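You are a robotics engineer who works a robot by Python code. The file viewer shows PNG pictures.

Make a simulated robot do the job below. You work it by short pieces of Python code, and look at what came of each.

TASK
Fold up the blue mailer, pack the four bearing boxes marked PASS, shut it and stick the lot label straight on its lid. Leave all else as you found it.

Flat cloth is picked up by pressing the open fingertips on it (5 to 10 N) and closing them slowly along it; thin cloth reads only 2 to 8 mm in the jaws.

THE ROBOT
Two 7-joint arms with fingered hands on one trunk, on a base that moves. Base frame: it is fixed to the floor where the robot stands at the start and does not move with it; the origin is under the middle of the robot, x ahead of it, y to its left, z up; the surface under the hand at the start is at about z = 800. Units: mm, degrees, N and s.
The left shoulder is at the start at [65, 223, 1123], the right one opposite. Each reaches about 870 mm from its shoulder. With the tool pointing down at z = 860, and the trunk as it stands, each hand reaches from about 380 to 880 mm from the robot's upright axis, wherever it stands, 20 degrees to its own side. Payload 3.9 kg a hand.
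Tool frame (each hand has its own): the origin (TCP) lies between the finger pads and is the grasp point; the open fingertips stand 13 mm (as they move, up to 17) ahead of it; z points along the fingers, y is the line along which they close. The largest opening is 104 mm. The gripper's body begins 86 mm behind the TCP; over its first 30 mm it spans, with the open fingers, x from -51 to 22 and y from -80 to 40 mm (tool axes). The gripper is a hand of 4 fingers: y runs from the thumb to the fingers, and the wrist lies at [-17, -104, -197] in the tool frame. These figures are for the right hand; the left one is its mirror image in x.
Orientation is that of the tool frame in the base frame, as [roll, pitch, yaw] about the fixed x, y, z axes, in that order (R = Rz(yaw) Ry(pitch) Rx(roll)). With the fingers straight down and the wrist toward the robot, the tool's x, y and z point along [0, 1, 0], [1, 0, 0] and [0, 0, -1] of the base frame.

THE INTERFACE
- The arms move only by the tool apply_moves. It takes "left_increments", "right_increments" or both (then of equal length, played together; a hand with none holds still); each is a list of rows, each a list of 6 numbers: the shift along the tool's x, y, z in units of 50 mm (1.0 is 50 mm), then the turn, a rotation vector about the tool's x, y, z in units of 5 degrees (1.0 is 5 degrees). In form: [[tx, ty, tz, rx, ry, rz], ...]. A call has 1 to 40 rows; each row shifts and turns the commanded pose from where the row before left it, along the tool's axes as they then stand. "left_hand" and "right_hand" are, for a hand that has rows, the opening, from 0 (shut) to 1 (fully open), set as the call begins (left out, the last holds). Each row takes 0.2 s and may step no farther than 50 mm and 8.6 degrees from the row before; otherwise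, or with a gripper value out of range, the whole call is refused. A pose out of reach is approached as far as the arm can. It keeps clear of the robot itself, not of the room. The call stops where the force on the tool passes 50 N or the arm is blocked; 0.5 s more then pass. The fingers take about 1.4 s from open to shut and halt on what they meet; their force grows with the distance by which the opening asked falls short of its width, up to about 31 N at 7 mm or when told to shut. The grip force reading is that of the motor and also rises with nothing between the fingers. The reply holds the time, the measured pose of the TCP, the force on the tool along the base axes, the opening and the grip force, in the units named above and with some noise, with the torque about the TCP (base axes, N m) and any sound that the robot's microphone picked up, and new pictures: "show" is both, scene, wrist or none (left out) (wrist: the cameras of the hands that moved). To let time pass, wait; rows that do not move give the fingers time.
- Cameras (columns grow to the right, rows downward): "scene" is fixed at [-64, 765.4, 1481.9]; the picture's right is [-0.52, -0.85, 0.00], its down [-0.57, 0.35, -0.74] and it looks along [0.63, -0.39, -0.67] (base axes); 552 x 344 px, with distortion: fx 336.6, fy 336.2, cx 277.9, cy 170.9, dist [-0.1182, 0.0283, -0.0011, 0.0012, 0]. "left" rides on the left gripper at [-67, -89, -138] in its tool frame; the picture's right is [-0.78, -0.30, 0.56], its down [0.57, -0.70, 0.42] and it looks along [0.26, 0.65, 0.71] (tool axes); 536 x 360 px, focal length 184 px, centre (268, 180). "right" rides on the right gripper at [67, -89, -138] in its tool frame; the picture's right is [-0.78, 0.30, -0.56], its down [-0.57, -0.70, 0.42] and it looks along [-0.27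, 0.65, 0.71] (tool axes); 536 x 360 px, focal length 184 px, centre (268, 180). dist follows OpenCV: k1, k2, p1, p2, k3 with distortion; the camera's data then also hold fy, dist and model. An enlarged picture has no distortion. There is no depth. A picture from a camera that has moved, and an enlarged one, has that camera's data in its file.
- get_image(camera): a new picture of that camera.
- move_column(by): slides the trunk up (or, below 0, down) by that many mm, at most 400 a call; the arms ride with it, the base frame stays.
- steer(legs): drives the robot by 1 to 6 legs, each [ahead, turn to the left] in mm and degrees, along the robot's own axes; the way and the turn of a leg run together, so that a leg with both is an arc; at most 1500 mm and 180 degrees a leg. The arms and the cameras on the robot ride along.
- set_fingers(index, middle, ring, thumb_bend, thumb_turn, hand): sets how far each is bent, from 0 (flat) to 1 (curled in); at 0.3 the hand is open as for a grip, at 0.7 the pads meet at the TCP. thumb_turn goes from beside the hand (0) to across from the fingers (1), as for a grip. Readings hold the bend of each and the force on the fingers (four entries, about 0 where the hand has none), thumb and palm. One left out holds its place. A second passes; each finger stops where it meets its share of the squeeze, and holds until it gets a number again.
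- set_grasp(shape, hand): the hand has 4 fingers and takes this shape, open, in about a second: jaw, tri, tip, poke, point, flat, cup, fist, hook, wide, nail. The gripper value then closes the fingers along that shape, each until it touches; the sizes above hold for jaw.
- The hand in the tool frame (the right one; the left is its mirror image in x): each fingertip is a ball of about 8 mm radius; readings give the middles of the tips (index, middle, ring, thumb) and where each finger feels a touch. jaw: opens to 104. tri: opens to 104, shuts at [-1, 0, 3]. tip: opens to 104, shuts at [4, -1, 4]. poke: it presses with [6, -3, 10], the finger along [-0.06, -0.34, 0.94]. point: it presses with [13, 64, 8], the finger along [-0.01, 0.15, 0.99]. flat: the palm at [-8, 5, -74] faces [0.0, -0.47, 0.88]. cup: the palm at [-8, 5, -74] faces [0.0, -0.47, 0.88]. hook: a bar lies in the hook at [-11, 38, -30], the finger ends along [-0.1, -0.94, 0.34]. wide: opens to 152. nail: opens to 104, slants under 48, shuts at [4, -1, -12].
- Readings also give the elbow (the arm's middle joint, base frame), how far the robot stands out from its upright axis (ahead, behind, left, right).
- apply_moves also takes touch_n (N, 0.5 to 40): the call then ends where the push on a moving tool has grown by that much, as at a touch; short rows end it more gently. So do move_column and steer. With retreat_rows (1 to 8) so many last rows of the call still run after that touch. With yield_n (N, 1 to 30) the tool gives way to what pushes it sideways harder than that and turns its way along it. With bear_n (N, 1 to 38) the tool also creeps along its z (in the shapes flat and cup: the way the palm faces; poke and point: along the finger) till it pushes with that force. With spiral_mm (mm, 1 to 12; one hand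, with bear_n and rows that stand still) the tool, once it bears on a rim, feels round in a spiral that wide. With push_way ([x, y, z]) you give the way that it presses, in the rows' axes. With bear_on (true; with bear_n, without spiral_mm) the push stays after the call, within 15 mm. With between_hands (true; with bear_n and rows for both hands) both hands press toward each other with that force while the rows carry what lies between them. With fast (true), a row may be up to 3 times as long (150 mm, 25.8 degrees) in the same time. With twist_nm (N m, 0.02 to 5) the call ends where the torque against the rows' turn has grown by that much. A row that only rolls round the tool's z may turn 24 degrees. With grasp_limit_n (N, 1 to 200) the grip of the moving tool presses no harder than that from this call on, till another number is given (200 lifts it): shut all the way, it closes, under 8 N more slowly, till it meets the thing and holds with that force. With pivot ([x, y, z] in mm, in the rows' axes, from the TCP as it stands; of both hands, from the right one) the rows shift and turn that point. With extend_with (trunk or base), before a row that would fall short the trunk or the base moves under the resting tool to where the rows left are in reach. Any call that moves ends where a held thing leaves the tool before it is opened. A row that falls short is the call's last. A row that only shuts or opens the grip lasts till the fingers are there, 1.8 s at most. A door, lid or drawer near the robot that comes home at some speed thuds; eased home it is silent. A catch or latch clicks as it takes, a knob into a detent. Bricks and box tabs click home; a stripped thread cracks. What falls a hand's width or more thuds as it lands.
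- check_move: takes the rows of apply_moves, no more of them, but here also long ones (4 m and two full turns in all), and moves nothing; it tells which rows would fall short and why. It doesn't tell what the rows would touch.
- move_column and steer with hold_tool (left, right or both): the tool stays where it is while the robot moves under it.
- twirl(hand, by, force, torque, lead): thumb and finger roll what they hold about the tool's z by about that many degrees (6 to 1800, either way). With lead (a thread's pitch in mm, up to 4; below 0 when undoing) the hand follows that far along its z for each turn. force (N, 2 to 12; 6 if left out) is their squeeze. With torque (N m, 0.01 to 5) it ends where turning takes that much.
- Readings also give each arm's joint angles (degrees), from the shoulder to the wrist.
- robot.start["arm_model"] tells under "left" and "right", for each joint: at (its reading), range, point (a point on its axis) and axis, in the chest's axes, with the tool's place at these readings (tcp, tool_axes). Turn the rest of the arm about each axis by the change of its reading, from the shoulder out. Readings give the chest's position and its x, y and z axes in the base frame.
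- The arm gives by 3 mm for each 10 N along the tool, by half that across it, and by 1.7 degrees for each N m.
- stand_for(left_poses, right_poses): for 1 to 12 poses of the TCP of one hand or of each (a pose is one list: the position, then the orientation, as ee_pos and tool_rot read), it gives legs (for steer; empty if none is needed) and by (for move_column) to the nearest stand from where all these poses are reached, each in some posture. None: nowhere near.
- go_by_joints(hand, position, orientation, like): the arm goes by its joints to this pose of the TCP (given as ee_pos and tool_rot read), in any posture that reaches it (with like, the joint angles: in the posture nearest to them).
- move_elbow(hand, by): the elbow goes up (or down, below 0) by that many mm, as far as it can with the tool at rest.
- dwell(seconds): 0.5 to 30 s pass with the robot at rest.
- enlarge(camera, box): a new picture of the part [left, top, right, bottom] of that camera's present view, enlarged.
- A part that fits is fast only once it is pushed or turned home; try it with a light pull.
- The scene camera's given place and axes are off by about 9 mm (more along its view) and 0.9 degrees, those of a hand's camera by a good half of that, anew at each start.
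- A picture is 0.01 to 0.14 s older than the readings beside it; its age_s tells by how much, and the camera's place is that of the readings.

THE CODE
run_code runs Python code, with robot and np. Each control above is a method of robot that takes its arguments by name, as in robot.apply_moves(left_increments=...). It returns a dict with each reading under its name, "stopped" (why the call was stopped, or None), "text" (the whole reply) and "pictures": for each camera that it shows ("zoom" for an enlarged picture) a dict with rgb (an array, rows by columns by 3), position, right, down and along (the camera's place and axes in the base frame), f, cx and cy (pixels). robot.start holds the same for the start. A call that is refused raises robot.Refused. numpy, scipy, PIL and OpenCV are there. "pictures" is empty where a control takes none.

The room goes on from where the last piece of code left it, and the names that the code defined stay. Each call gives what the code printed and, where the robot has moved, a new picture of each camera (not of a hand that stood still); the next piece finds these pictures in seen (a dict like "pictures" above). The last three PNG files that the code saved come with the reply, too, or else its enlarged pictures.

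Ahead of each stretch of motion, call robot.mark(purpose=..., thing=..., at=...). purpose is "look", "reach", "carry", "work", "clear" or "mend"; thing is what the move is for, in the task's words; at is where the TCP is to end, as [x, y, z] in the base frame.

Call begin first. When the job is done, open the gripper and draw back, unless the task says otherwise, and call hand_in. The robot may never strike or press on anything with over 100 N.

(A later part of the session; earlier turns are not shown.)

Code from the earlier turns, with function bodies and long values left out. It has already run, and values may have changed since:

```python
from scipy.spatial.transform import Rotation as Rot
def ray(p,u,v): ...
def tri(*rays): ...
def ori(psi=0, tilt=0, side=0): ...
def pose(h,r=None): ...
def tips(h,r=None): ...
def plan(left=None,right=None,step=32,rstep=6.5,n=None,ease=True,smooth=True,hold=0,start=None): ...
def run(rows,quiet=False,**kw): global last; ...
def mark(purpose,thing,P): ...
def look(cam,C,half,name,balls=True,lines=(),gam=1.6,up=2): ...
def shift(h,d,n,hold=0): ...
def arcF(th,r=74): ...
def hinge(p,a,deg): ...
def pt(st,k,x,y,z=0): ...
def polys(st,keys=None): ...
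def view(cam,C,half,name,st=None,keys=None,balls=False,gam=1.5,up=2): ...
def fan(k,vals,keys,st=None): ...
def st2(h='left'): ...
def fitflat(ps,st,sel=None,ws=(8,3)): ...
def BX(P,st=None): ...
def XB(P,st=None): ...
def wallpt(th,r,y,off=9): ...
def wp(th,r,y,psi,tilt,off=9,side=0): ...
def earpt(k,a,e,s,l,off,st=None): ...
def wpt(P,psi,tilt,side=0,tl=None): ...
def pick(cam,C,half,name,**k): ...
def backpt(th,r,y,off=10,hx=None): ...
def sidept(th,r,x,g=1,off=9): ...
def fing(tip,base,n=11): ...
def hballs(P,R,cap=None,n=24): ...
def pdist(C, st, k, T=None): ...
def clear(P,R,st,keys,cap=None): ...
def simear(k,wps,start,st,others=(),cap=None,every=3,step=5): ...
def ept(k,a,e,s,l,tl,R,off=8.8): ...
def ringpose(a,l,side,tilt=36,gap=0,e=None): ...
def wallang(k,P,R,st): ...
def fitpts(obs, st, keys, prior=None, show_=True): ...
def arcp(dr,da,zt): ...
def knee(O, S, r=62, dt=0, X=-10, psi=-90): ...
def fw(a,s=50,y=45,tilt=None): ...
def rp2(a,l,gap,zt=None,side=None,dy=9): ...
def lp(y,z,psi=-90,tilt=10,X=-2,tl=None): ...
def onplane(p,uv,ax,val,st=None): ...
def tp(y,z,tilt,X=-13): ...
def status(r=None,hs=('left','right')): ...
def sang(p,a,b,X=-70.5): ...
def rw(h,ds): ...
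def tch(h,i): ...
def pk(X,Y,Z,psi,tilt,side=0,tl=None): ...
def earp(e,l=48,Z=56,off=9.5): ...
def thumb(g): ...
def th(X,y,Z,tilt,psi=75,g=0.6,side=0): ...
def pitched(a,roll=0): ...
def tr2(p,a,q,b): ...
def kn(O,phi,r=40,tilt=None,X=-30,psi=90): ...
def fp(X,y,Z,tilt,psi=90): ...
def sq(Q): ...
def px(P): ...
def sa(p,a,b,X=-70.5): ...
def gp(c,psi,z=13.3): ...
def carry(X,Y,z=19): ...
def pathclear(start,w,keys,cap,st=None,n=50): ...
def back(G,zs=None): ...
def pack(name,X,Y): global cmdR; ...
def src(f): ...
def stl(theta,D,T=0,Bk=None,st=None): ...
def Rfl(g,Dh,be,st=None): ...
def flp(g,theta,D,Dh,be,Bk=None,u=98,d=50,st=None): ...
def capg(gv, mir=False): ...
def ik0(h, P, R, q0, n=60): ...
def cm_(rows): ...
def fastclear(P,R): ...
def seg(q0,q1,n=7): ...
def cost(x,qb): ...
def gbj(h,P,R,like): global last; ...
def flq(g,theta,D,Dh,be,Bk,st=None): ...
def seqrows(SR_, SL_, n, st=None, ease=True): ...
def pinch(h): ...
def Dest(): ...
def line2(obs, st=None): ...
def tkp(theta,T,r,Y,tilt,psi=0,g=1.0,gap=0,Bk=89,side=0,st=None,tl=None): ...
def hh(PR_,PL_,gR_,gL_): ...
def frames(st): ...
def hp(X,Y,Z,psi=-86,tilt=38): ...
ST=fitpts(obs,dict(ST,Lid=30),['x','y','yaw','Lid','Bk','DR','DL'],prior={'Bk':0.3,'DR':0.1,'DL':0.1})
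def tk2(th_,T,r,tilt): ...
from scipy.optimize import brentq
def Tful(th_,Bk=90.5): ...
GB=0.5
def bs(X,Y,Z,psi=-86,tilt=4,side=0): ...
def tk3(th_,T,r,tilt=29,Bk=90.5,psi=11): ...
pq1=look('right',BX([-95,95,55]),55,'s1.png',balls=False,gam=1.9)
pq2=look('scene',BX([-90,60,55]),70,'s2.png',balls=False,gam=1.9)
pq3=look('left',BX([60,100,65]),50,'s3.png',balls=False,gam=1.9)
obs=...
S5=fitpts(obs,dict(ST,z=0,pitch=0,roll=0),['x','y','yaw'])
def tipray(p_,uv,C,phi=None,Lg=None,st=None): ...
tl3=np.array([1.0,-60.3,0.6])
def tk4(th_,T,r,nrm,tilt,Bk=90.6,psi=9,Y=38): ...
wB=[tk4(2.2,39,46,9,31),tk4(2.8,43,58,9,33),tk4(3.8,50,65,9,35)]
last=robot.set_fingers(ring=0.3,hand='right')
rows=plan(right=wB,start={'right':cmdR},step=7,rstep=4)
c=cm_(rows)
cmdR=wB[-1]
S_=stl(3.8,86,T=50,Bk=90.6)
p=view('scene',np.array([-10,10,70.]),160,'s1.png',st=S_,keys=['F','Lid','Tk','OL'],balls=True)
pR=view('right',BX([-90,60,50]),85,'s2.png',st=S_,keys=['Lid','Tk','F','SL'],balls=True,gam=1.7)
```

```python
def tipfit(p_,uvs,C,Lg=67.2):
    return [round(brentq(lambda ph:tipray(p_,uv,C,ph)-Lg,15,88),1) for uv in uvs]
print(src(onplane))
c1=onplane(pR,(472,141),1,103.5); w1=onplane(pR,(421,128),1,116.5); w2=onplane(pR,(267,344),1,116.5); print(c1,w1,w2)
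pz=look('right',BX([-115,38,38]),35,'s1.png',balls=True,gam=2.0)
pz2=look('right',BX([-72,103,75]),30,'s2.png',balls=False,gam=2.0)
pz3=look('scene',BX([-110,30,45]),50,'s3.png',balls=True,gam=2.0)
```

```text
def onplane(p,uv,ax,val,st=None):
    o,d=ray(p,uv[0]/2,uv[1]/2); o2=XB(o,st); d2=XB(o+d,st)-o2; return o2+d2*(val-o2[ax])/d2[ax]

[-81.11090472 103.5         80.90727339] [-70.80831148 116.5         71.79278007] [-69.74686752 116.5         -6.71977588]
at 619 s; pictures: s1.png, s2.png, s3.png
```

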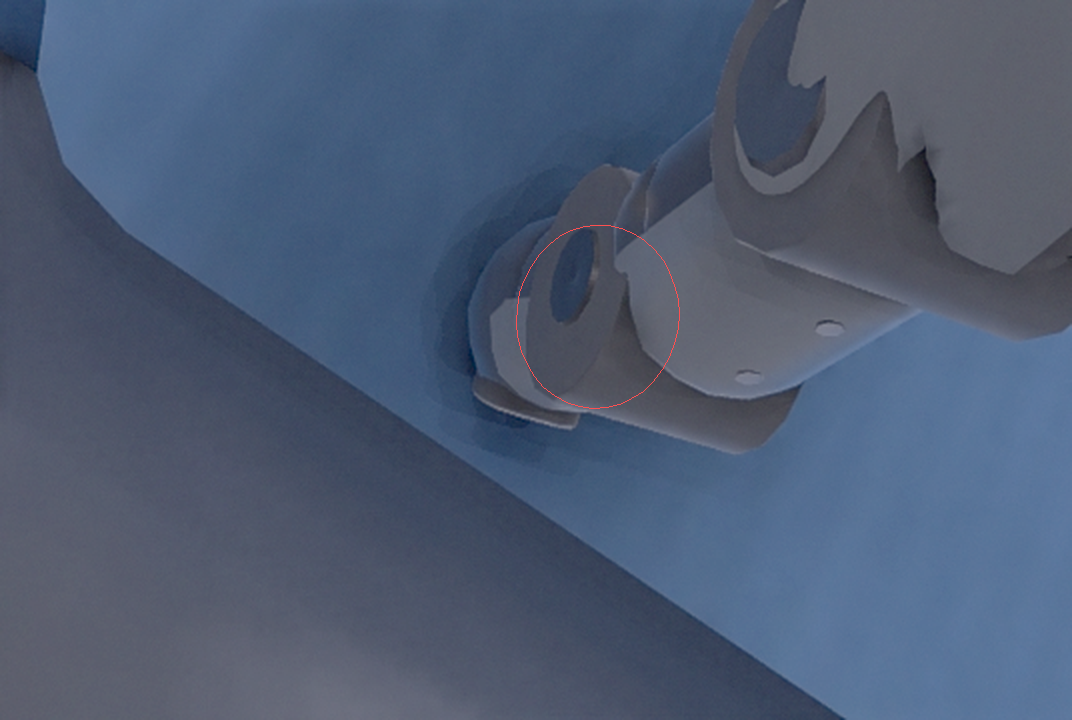

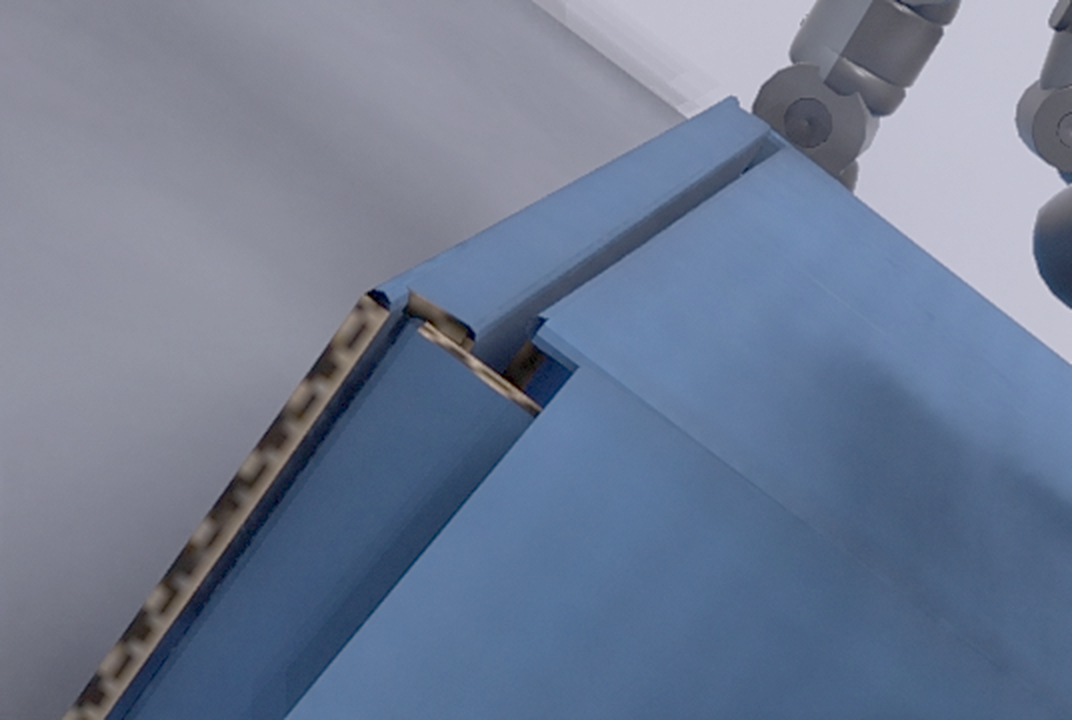

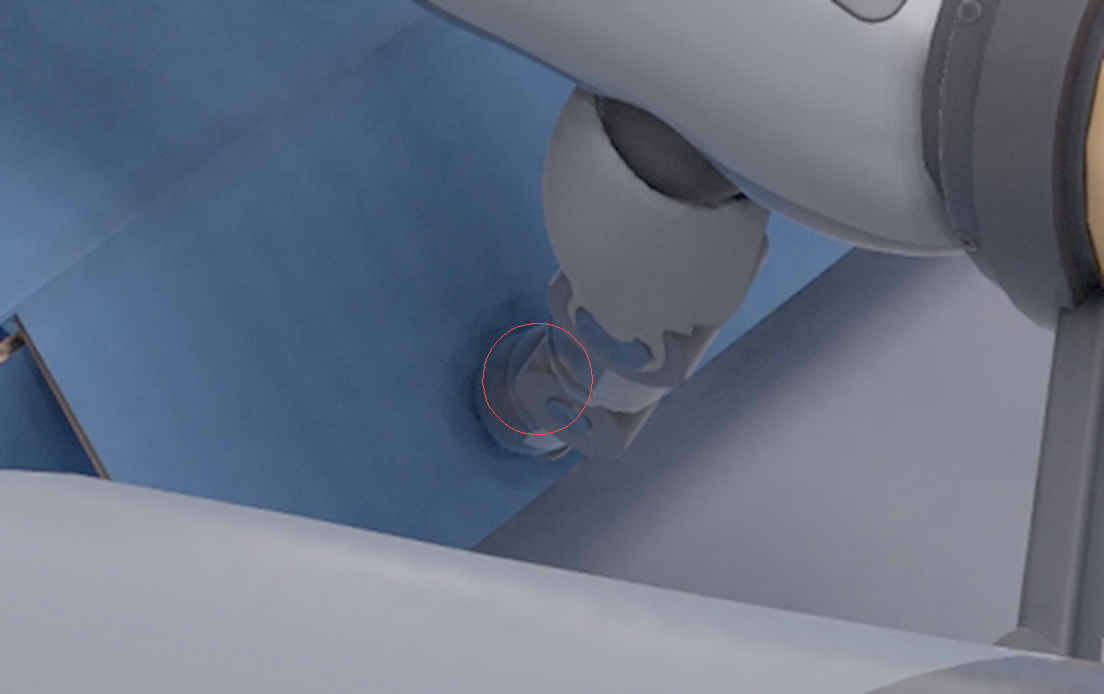

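```python
Pt_,Rt_=pose('right')
bw=tri(ray(pz,556/2,316/2),ray(pz3,532/2,399/2)); print('ball',np.round(XB(bw),1),'tool',np.round(Rt_.T@(bw-Pt_),1))
bb=XB(bw)[[0,2]]
for ph in (41,44,47):
    n_=np.array([-np.sin(np.radians(ph)),np.cos(np.radians(ph))]); C=bb-8*n_
    print(ph,[round(tipray(p_,uv,C,ph),1) for p_,uv in ((pz,(390,415)),(pz,(840,718)),(pz3,(470,550)),(pz3,(850,250)))], np.round(C+61*np.array([n_[1],-n_[0]]),1))
print('crease',np.round(XB(tr2(pz2,(540,318),pq2,(314,327))),1))
print(np.round(XB(pz['position']),1))
```

```text
Traceback (most recent call last):
  File "code265", line 2, in <module>
    bw=tri(ray(pz,556/2,316/2),ray(pz3,532/2,399/2)); print('ball',np.round(XB(bw),1),'tool',np.round(Rt_.T@(bw-Pt_),1))
                                                                            ~~^^^^
  File "code41", line 5, in XB
    st=st or ST; T=frame([st['x'],st['y'],0],st['yaw']); return T[:3,:3].T@(np.asarray(P,float)-T[:3,3])
                                                                            ~~~~~~~~~~^^^^^^^^^
ValueError: setting an array element with a sequence. The requested array has an inhomogeneous shape after 1 dimensions. The detected shape was (2,) + inhomogeneous part.
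at 619 s; pictures: none, as the robot has not moved
```

```python
bw,e_=tri(ray(pz,556/2,316/2),ray(pz3,532/2,399/2)); print('ball',np.round(XB(bw),1),e_,'tool',np.round(Rt_.T@(bw-Pt_),1))
# ball on the right camera's ray at the tool's x = 0
o,d=ray(pz,556/2,316/2); ot=Rt_.T@(o-Pt_); dt=Rt_.T@d; bt=ot+dt*(0.5-ot[2])/dt[2]; print('tool',np.round(bt,1),np.round(XB(Pt_+Rt_@bt),1))
for bb in (XB(bw)[[0,2]],XB(Pt_+Rt_@bt)[[0,2]]):
  for ph in (41,44,47):
    n_=np.array([-np.sin(np.radians(ph)),np.cos(np.radians(ph))]); C=bb-8*n_
    print(ph,[round(float(tipray(p_,uv,C,ph)),1) for p_,uv in ((pz,(390,415)),(pz,(840,718)),(pz3,(470,550)),(pz3,(850,250)))], np.round(C+58*np.array([n_[1],-n_[0]]),1))
print(np.round(XB(pz['position']),1))
```

```text
ball [-114.4   38.7   43.1] [0.654633838975759, 0.6546338389757527] tool [  2.  -55.    2.8]
tool [  3.8 -55.8   0.5] [-116.6   40.2   44.6]
41 [14.2, 14.0, 13.6, 13.4] [-65.4  75.1]
44 [14.6, 14.4, 14.2, 14.0] [-67.1  77.7]
47 [15.0, 14.8, 14.8, 14.7] [-69.   80.1]
41 [13.7, 13.5, 12.2, 12.1] [-67.6  76.6]
44 [14.1, 13.9, 12.8, 12.7] [-69.3  79.1]
47 [14.5, 14.3, 13.5, 13.4] [-71.2  81.5]
[-230.4   88.5  135.1]
at 619 s; pictures: none, as the robot has not moved
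```

```python
Rb=Rot.from_euler('z',ST['yaw'],degrees=True).as_matrix()
def bvec(x,z,y=0): return Rb@np.array([x,y,z],float)
def lookthumb(name='s1.png',half=35):
    P,R=pose('right'); return look('right',P+R@np.array([2,-57,1.]),half,name,balls=False,gam=2.0)
tgt=(cmdR[0]+bvec(-14.5*np.cos(np.radians(44.5)),-14.5*np.sin(np.radians(44.5))),cmdR[1])
mark('work','tuck of the blue mailer lid',tgt[0])
run(plan(right=[tgt],start={'right':cmdR},n=4)); cmdR=tgt; status(hs=['left']); print(last.get('right_touch'), tch('right',3),np.round(XB(tips('right')[3]),1))
pz=lookthumb(); Pt_,Rt_=pose('right')
pz3=look('scene',BX([-120,30,35]),50,'s3.png',balls=False,gam=2.0)
```

```text
t 620.0 stopped: None []
  right [-89.6  38.2  64.2] [ 5.2 34.7  0. ] F [-1.7 -0.3  3.9] gap 97.7 ff [0.0, 0.0, 0.0, 0.0, 3.7, 0.1] q [23, 30, -78, 110, -45, -76, 92]
    tips [[-41.1, 54.7, 95.7], [-36.8, 31.1, 95.0], [-37.1, 7.7, 97.9], [-132.0, 33.1, 32.0]]
t 620.0 stopped: None []
  left [78.6 42.1 64. ] [-86.6   3.4  -5.3] F [2.9 0.6 1.7] gap 52.7 ff [0.4, 0.1, 0.0, 0.0, 2.6, 0.0] q [60, 25, -52, 36, -75, 71, 101]
    tips [[70.9, 6.9, 62.9], [91.3, 8.5, 61.5], [112.8, 54.8, 114.5], [76.2, 76.9, 58.6]]
[None, None, None, [-1.1, -51.9, 7.6]] [-116.9   37.7   28.4] [-121.2   36.8   32. ]
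at 620 s; pictures: scene, right, s1.png, s3.png
```

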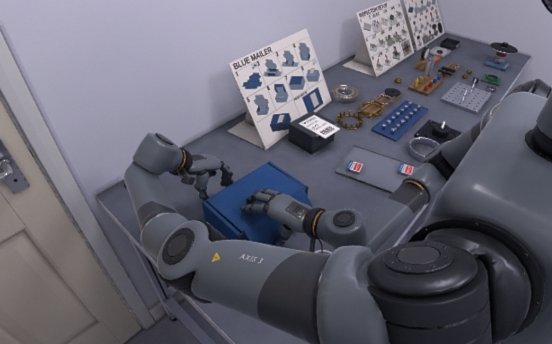

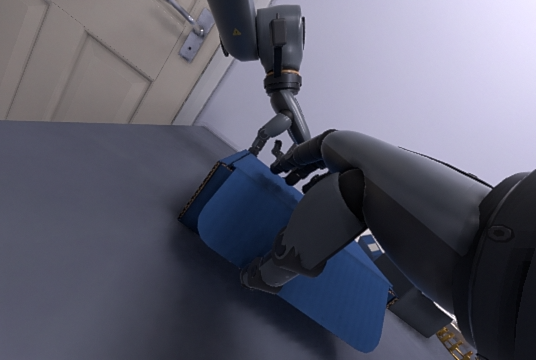

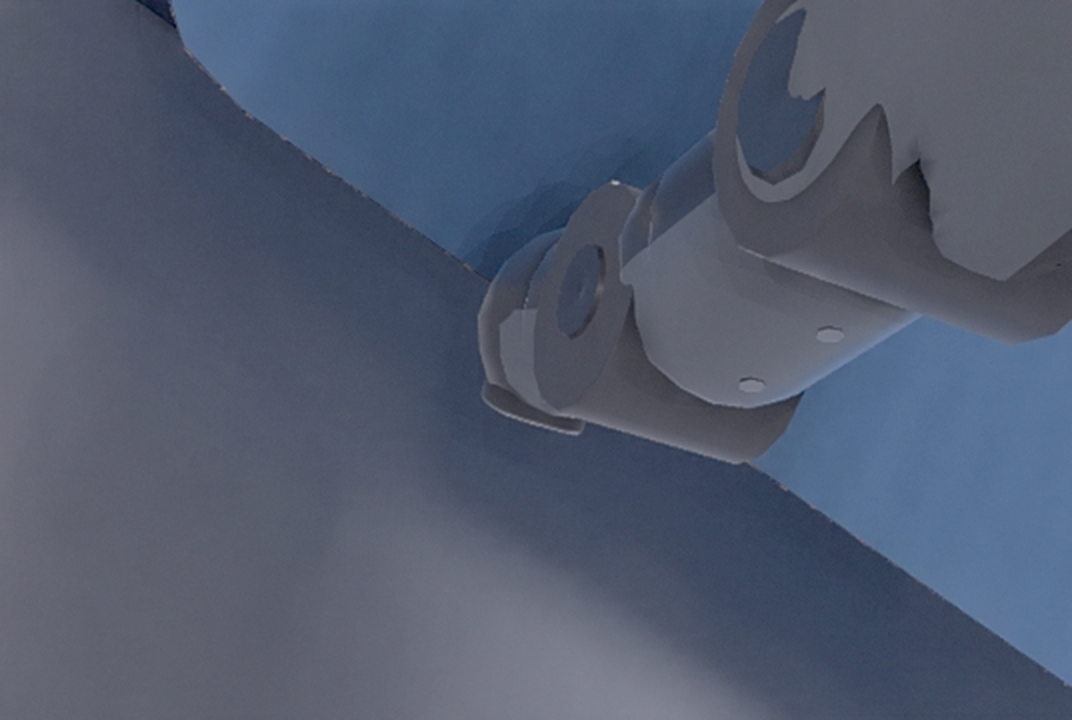

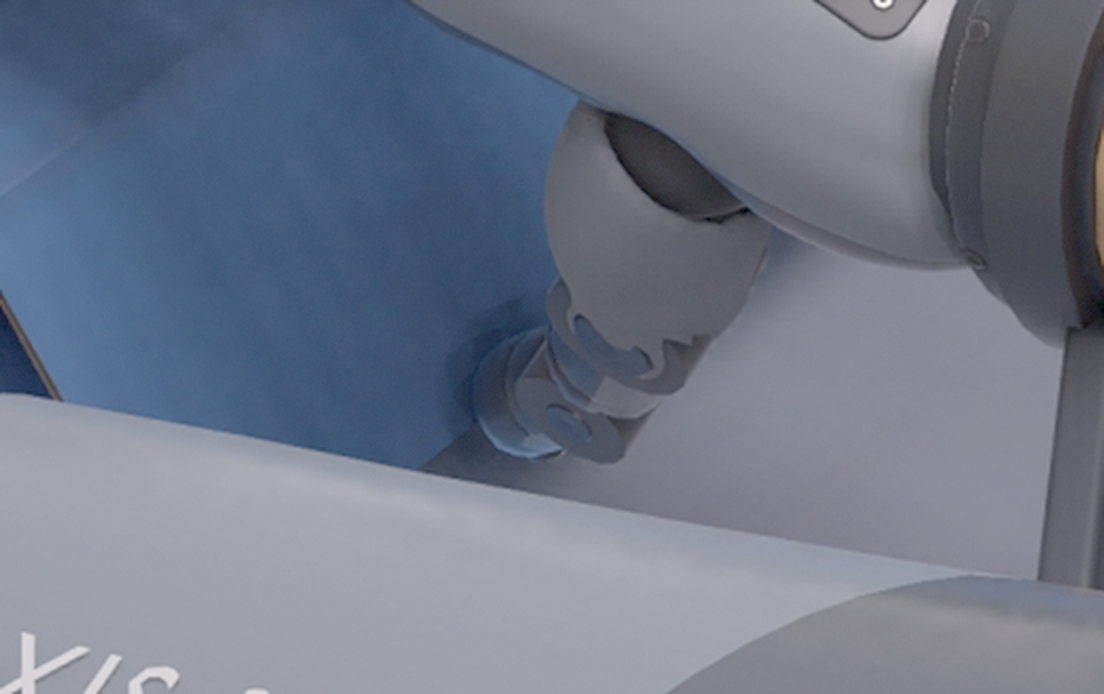

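```python
def ballpose(x,z,tilt,tl=np.array([2.,-61.,0.8]),psi=9.3,Y=38.5):
    R=ori(psi+ST['yaw'],tilt); return (BX([x,Y,z])-R@tl,R)
o,d=ray(pz,565/2,326/2); ot=Rt_.T@(o-Pt_); dt=Rt_.T@d; bt=ot+dt*(1.5-ot[2])/dt[2]; b0=XB(Pt_+Rt_@bt); print('tool',np.round(bt,1),np.round(b0,1),np.round(cmdR[0]-Pt_,1))
t1=(cmdR[0]+bvec(-2.0,-1.9),cmdR[1])
mark('work','tuck of the blue mailer lid',t1[0])
run(plan(right=[t1],start={'right':cmdR},n=1)); cmdR=t1
pz=lookthumb(); Pt_,Rt_=pose('right'); print(last.get('right_touch'),last['right_fingertips'])
```

```text
tool [ -0.1 -52.9   1.5] [-121.3   38.    32.8] [-1.6 -0.9  1.9]
t 620.7 stopped: None []
  right [-91.7  37.2  63.5] [ 5.1 34.7 -0.1] F [-1.4  0.8  1.6] gap 99.1 ff [0.1, 0.1, 0.0, 0.0, 2.4, 0.0] q [23, 30, -79, 110, -45, -76, 92]
    tips [[-43.2, 53.7, 94.9], [-38.9, 30.1, 94.3], [-39.3, 6.7, 97.3], [-136.0, 33.9, 31.7]]
[None, None, None, [-2.0, -50.3, 5.6]] [[12.1, 58.8, 2.4], [-11.8, 60.2, 4.2], [-35.1, 59.9, 0.4], [0.7, -54.6, 0.8]]
at 621 s; pictures: scene, s1.png
```

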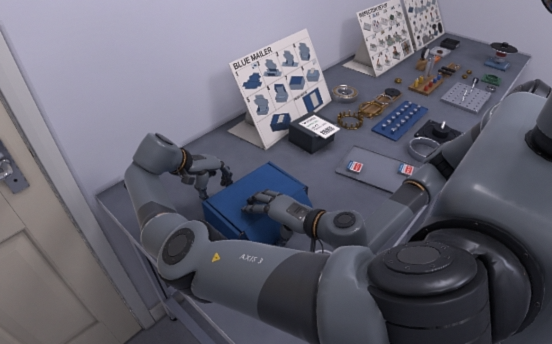

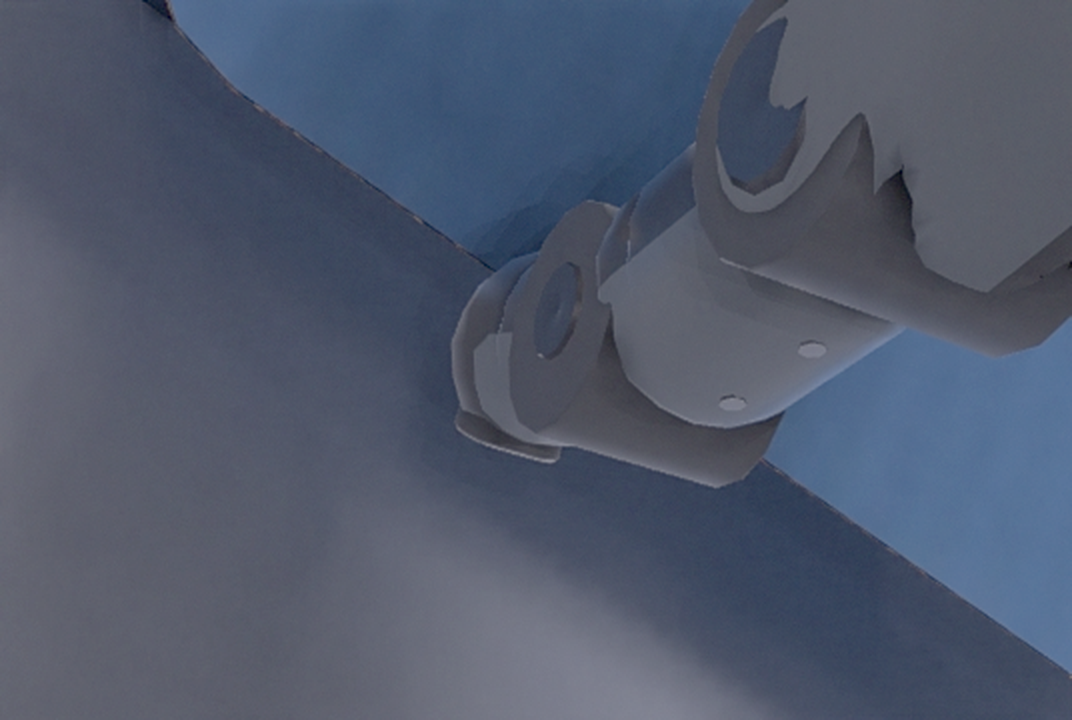

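```python
def tipxz(th_,T,hx=72.5,Lg=68):
    a=np.radians(th_);ph=np.radians(T-th_); return np.array([hx-141*np.cos(a)-Lg*np.cos(ph)-1.5*np.sin(ph),73+141*np.sin(a)-Lg*np.sin(ph)+1.5*np.cos(ph)])
C0R=cmdR; tip0=tipxz(2,45); print(tip0)
sl=cmdR[1][:,1]*6.0+bvec(1.5,-1.0)
def edgep(th_,T,f=1.0):
    d=tipxz(th_,T)-tip0; return (C0R[0]+bvec(d[0],d[1])+sl*f,C0R[1])
wC=[edgep(2,45,0.7),edgep(6,56),edgep(11,66),edgep(17,76)]
print([np.round(XB(P+R@np.array([1,-60.5,0.7])),1).tolist() for P,R in wC])
rows=plan(right=wC,start={'right':cmdR},step=6,rstep=4); c=cm_(rows); print(len(rows['right_increments']),c)
mark('work','tuck of the blue mailer lid',wC[-1][0])
run(rows); cmdR=wC[-1]; status(hs=['left']); print(last.get('right_touch'),last['right_fingertips'][3],np.round(XB(tips('right')[3]),1))
S_=stl(17,86,T=76,Bk=90.3)
pz=lookthumb('s3.png')
p=view('scene',np.array([-10,10,70.]),160,'s1.png',st=S_,keys=['F','Lid','Tk','OL'],balls=True)
pR=view('right',BX([-70,60,80]),110,'s2.png',st=S_,keys=['Lid','Tk','F','SL'],balls=True,gam=1.7)
```

```text
[-119.16915586   32.6419711 ]
[[-127.1, 37.8, 30.6], [-118.6, 38.0, 35.3], [-112.1, 38.0, 43.7], [-104.6, 38.0, 55.4]]
8 every row is in reach
t 622.5 stopped: None []
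  right [-64.8  35.9  89.7] [ 5.  34.3 -0. ] F [-4.6 -0.1  1.1] gap 102.9 ff [0.0, 0.0, 0.1, 0.0, 4.0, 0.1] q [26, 30, -75, 112, -40, -76, 89]
    tips [[-16.2, 52.3, 120.8], [-11.9, 28.7, 120.1], [-12.3, 5.2, 123.1], [-111.9, 31.7, 55.7]]
t 622.5 stopped: None []
  left [78.9 42.1 63.9] [-86.7   3.4  -5.2] F [ 4.2  0.5 -0.1] gap 52.6 ff [1.0, 0.0, 0.0, 0.0, 2.8, 0.0] q [60, 25, -52, 36, -75, 71, 101]
    tips [[70.8, 8.0, 61.4], [91.6, 8.5, 61.4], [113.1, 54.7, 114.5], [76.6, 76.9, 58.5]]
[None, None, None, [-0.9, -57.2, 7.6]] [-0.1, -58.2, 1.4] [-101.1   36.9   55.7]
at 623 s; pictures: scene, right, s3.png, s1.png, s2.png
```

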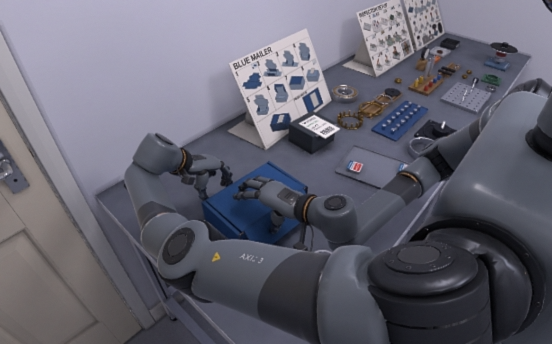

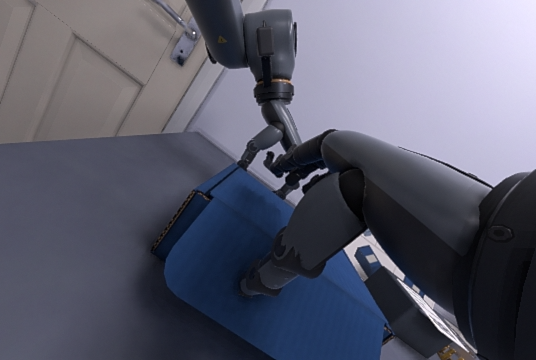

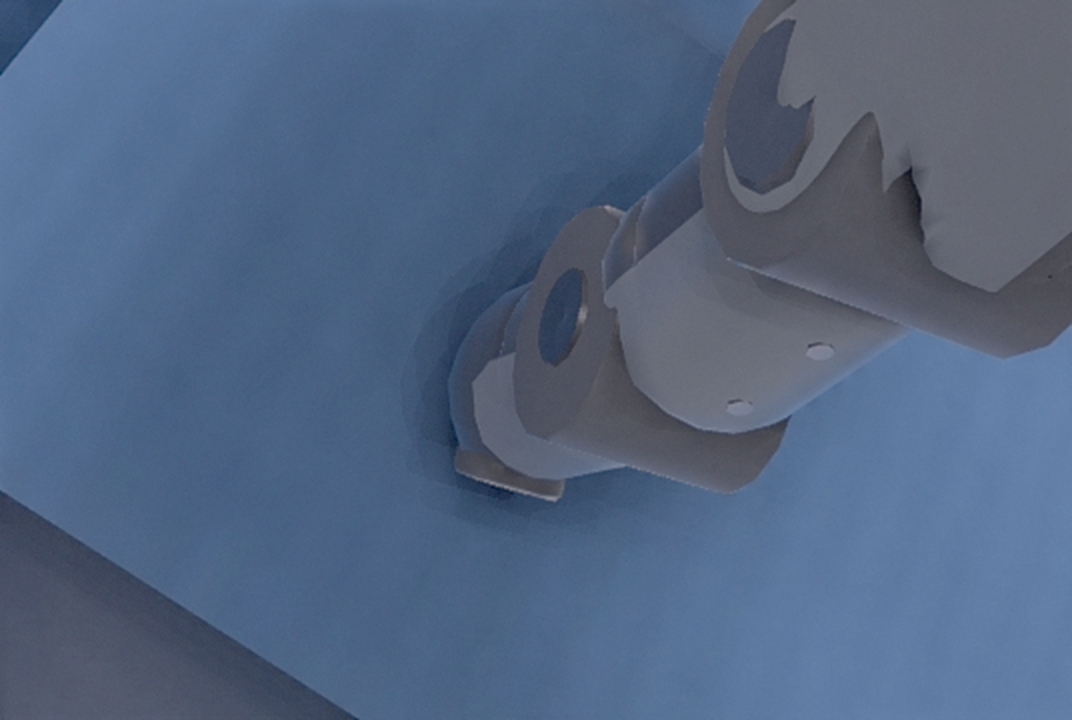

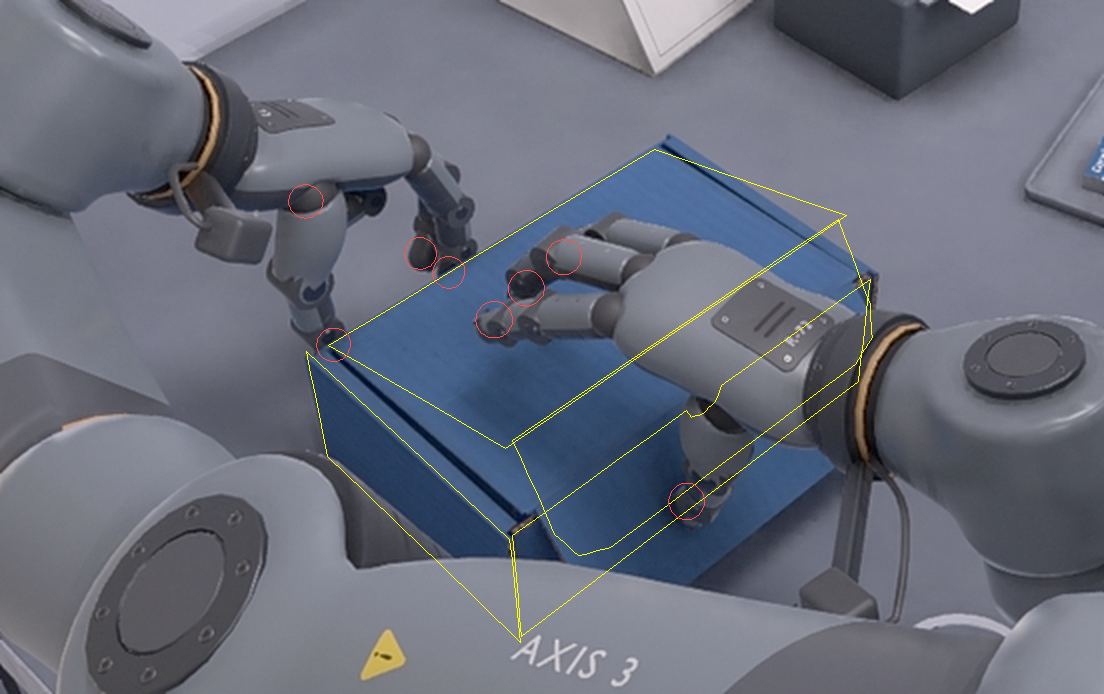

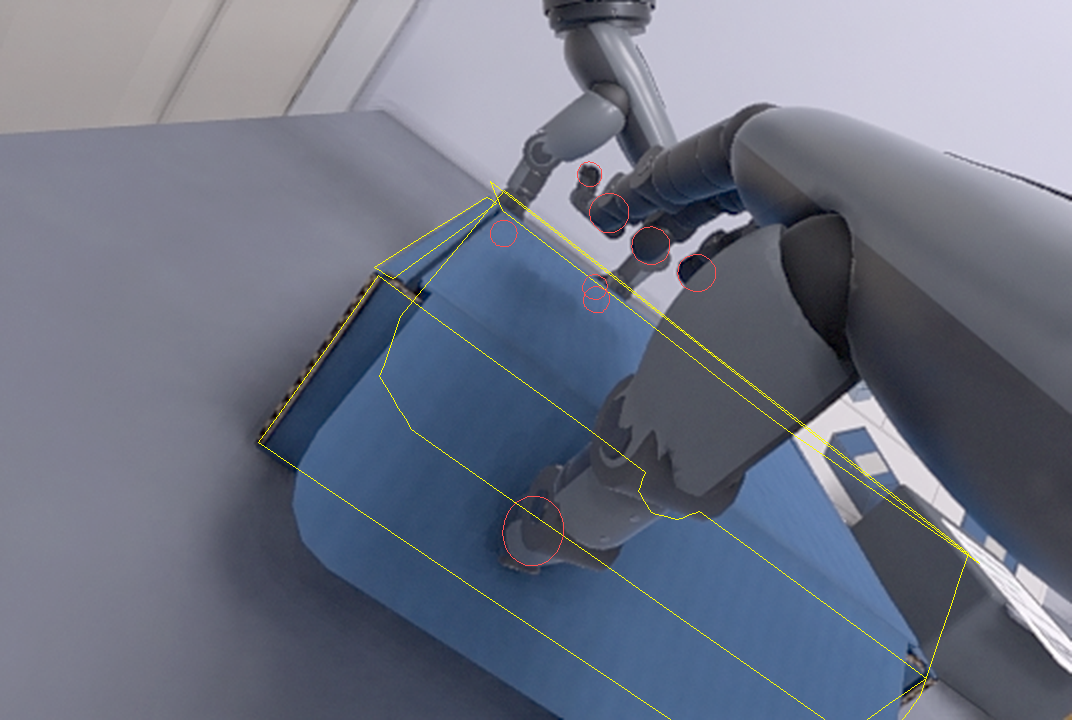

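```python
b0=XB(tips('right')[3]); C0R=cmdR
def bmove(x,z,y=0): return (C0R[0]+bvec(x-b0[0],z-b0[2],y),C0R[1])
wC=[bmove(-93.5,53.5),bmove(-88,55.5),bmove(-85,60)]
rows=plan(right=wC,start={'right':cmdR},step=3.5,rstep=4); c=cm_(rows); print(len(rows['right_increments']),c)
mark('work','tuck of the blue mailer lid',wC[-1][0])
run(rows); cmdR=wC[-1]; status(hs=['left']); print(last.get('right_touch'),last['right_fingertips'][3],np.round(XB(tips('right')[3]),1))
S_=stl(8,86,T=78,Bk=90.3)
pL=view('left',BX([-10,60,80]),130,'s3.png',st=S_,keys=['Lid','OL','Bk'],gam=1.7,balls=True)
p=view('scene',np.array([-10,10,70.]),160,'s1.png',st=S_,keys=['F','Lid','Tk','OL'],balls=True)
pR=view('right',BX([-70,60,70]),100,'s2.png',st=S_,keys=['Lid','Tk','F','SL'],balls=True,gam=1.7)
```

```text
7 every row is in reach
t 624.1 stopped: None []
  right [-51.3  37.1  93. ] [ 5.2 34.1  0.1] F [-8.5 -0.8  0.5] gap 105.1 ff [0.0, 0.0, 0.1, 0.0, 7.9, 0.0] q [27, 30, -74, 111, -38, -75, 88]
    tips [[-2.5, 53.6, 124.0], [1.8, 30.0, 123.2], [1.5, 6.6, 126.2], [-101.8, 32.0, 59.0]]
t 624.1 stopped: None []
  left [80.7 42.  64.1] [-86.5   3.6  -5.1] F [ 8.   1.2 -0.6] gap 52.2 ff [3.4, 0.0, 0.0, 0.0, 4.4, 0.1] q [60, 25, -52, 36, -75, 71, 101]
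    tips [[72.2, 6.8, 63.3], [93.5, 8.5, 61.7], [114.7, 55.0, 114.7], [78.3, 76.8, 58.6]]
[None, None, None, [0.0, -58.3, 5.9]] [-0.6, -61.1, -0.3] [-91.  38.  59.]
at 624 s; pictures: scene, right, s3.png, s1.png, s2.png
```

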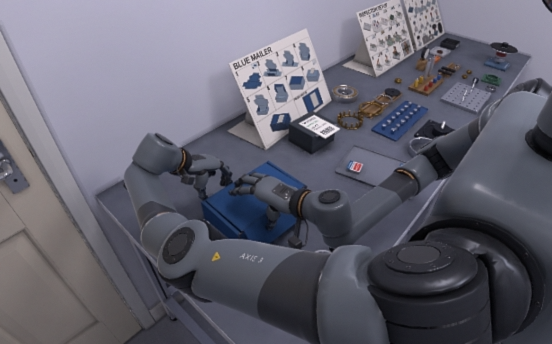

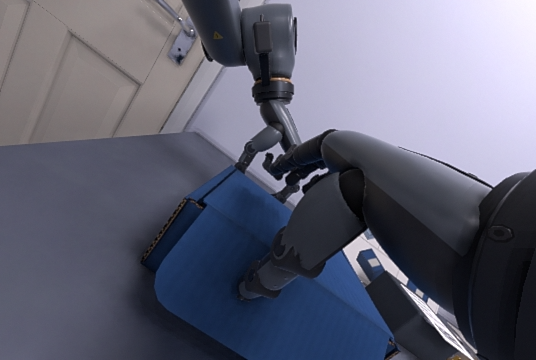

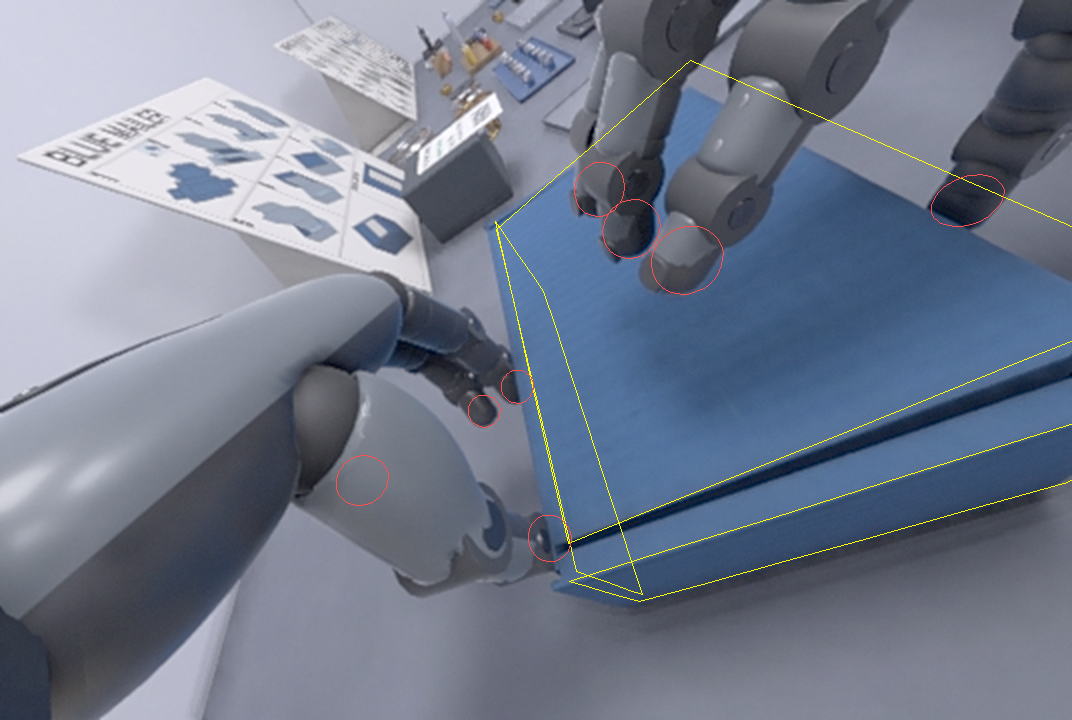

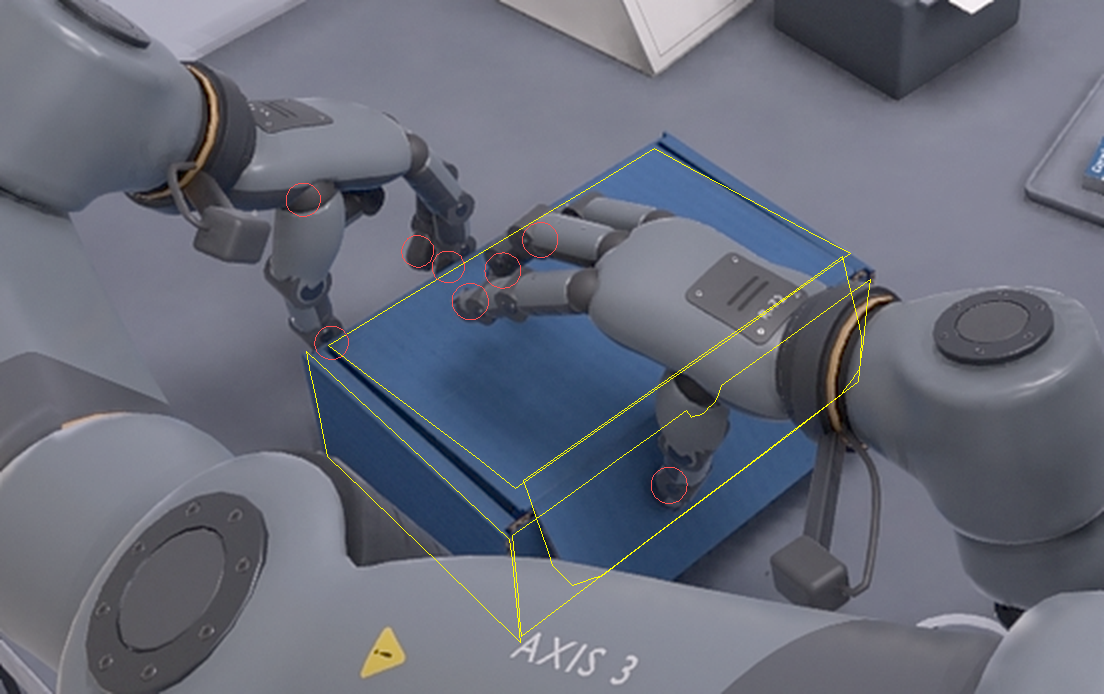

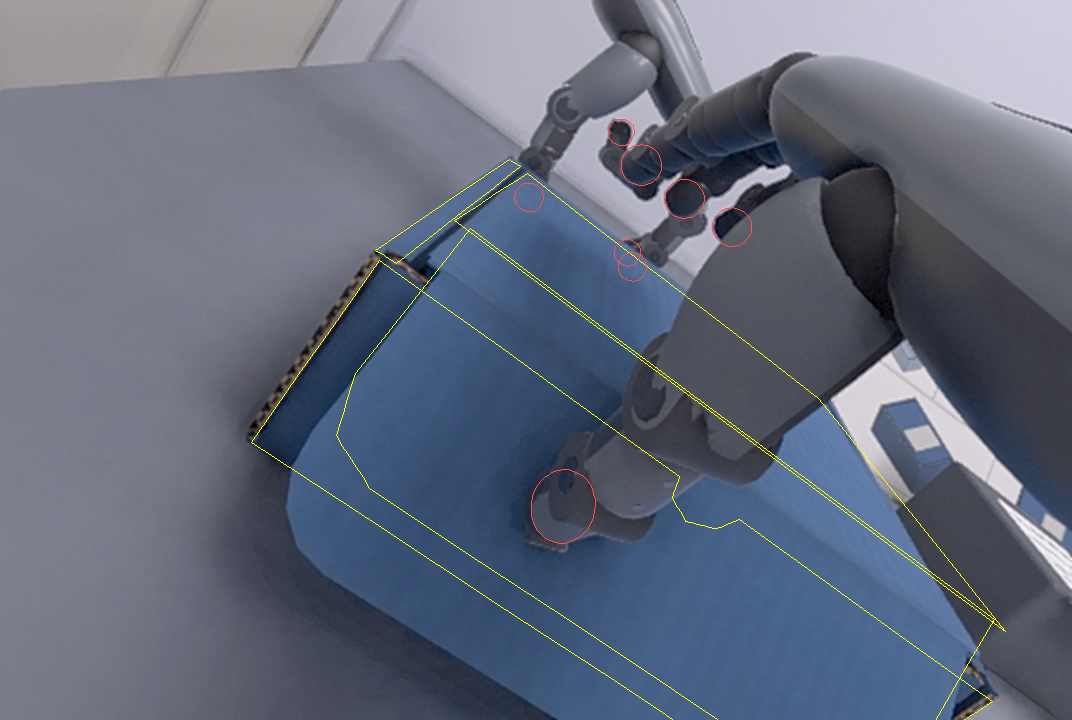

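```python
wC=[bmove(-80.5,61),bmove(-77,66),bmove(-74.5,74)]
rows=plan(right=wC,start={'right':cmdR},step=3.2,rstep=4); c=cm_(rows); print(len(rows['right_increments']),c)
mark('work','tuck of the blue mailer lid',wC[-1][0])
run(rows); cmdR=wC[-1]; status(hs=['left']); print(last.get('right_touch'),last['right_fingertips'][3],np.round(XB(tips('right')[3]),1))
S_=stl(10,86,T=82,Bk=89)
pL=view('left',BX([-10,60,80]),130,'s3.png',st=S_,keys=['Lid','OL','Bk'],gam=1.7,balls=True)
p=view('scene',np.array([-10,10,70.]),160,'s1.png',st=S_,keys=['F','Lid','Tk','OL'],balls=True)
pR=view('right',BX([-70,60,70]),100,'s2.png',st=S_,keys=['Lid','Tk','F','SL'],balls=True,gam=1.7)
```

```text
7 every row is in reach
t 625.8 stopped: None []
  right [-41.5  35.7 108.4] [ 5.3 34.1  0.2] F [-10.6   0.    2.5] gap 106.2 ff [0.1, 0.0, 0.0, 0.2, 8.4, 0.1] q [28, 30, -72, 112, -36, -75, 86]
    tips [[7.2, 52.3, 139.4], [11.5, 28.7, 138.6], [11.3, 5.2, 141.5], [-93.1, 32.1, 73.5]]
t 625.8 stopped: None []
  left [80.2 41.4 64.4] [-86.3   3.4  -4.9] F [ 9.6 -0.1 -0.3] gap 52.2 ff [4.2, 0.0, 0.0, 0.0, 5.7, 0.0] q [59, 25, -52, 36, -75, 70, 101]
    tips [[71.8, 6.2, 63.4], [93.1, 7.9, 62.0], [114.0, 54.3, 115.2], [77.7, 76.3, 59.0]]
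[None, None, None, [-0.1, -59.5, 5.7]] [1.0, -62.3, -0.1] [-82.3  38.7  73.5]
at 626 s; pictures: scene, right, s3.png, s1.png, s2.png
```

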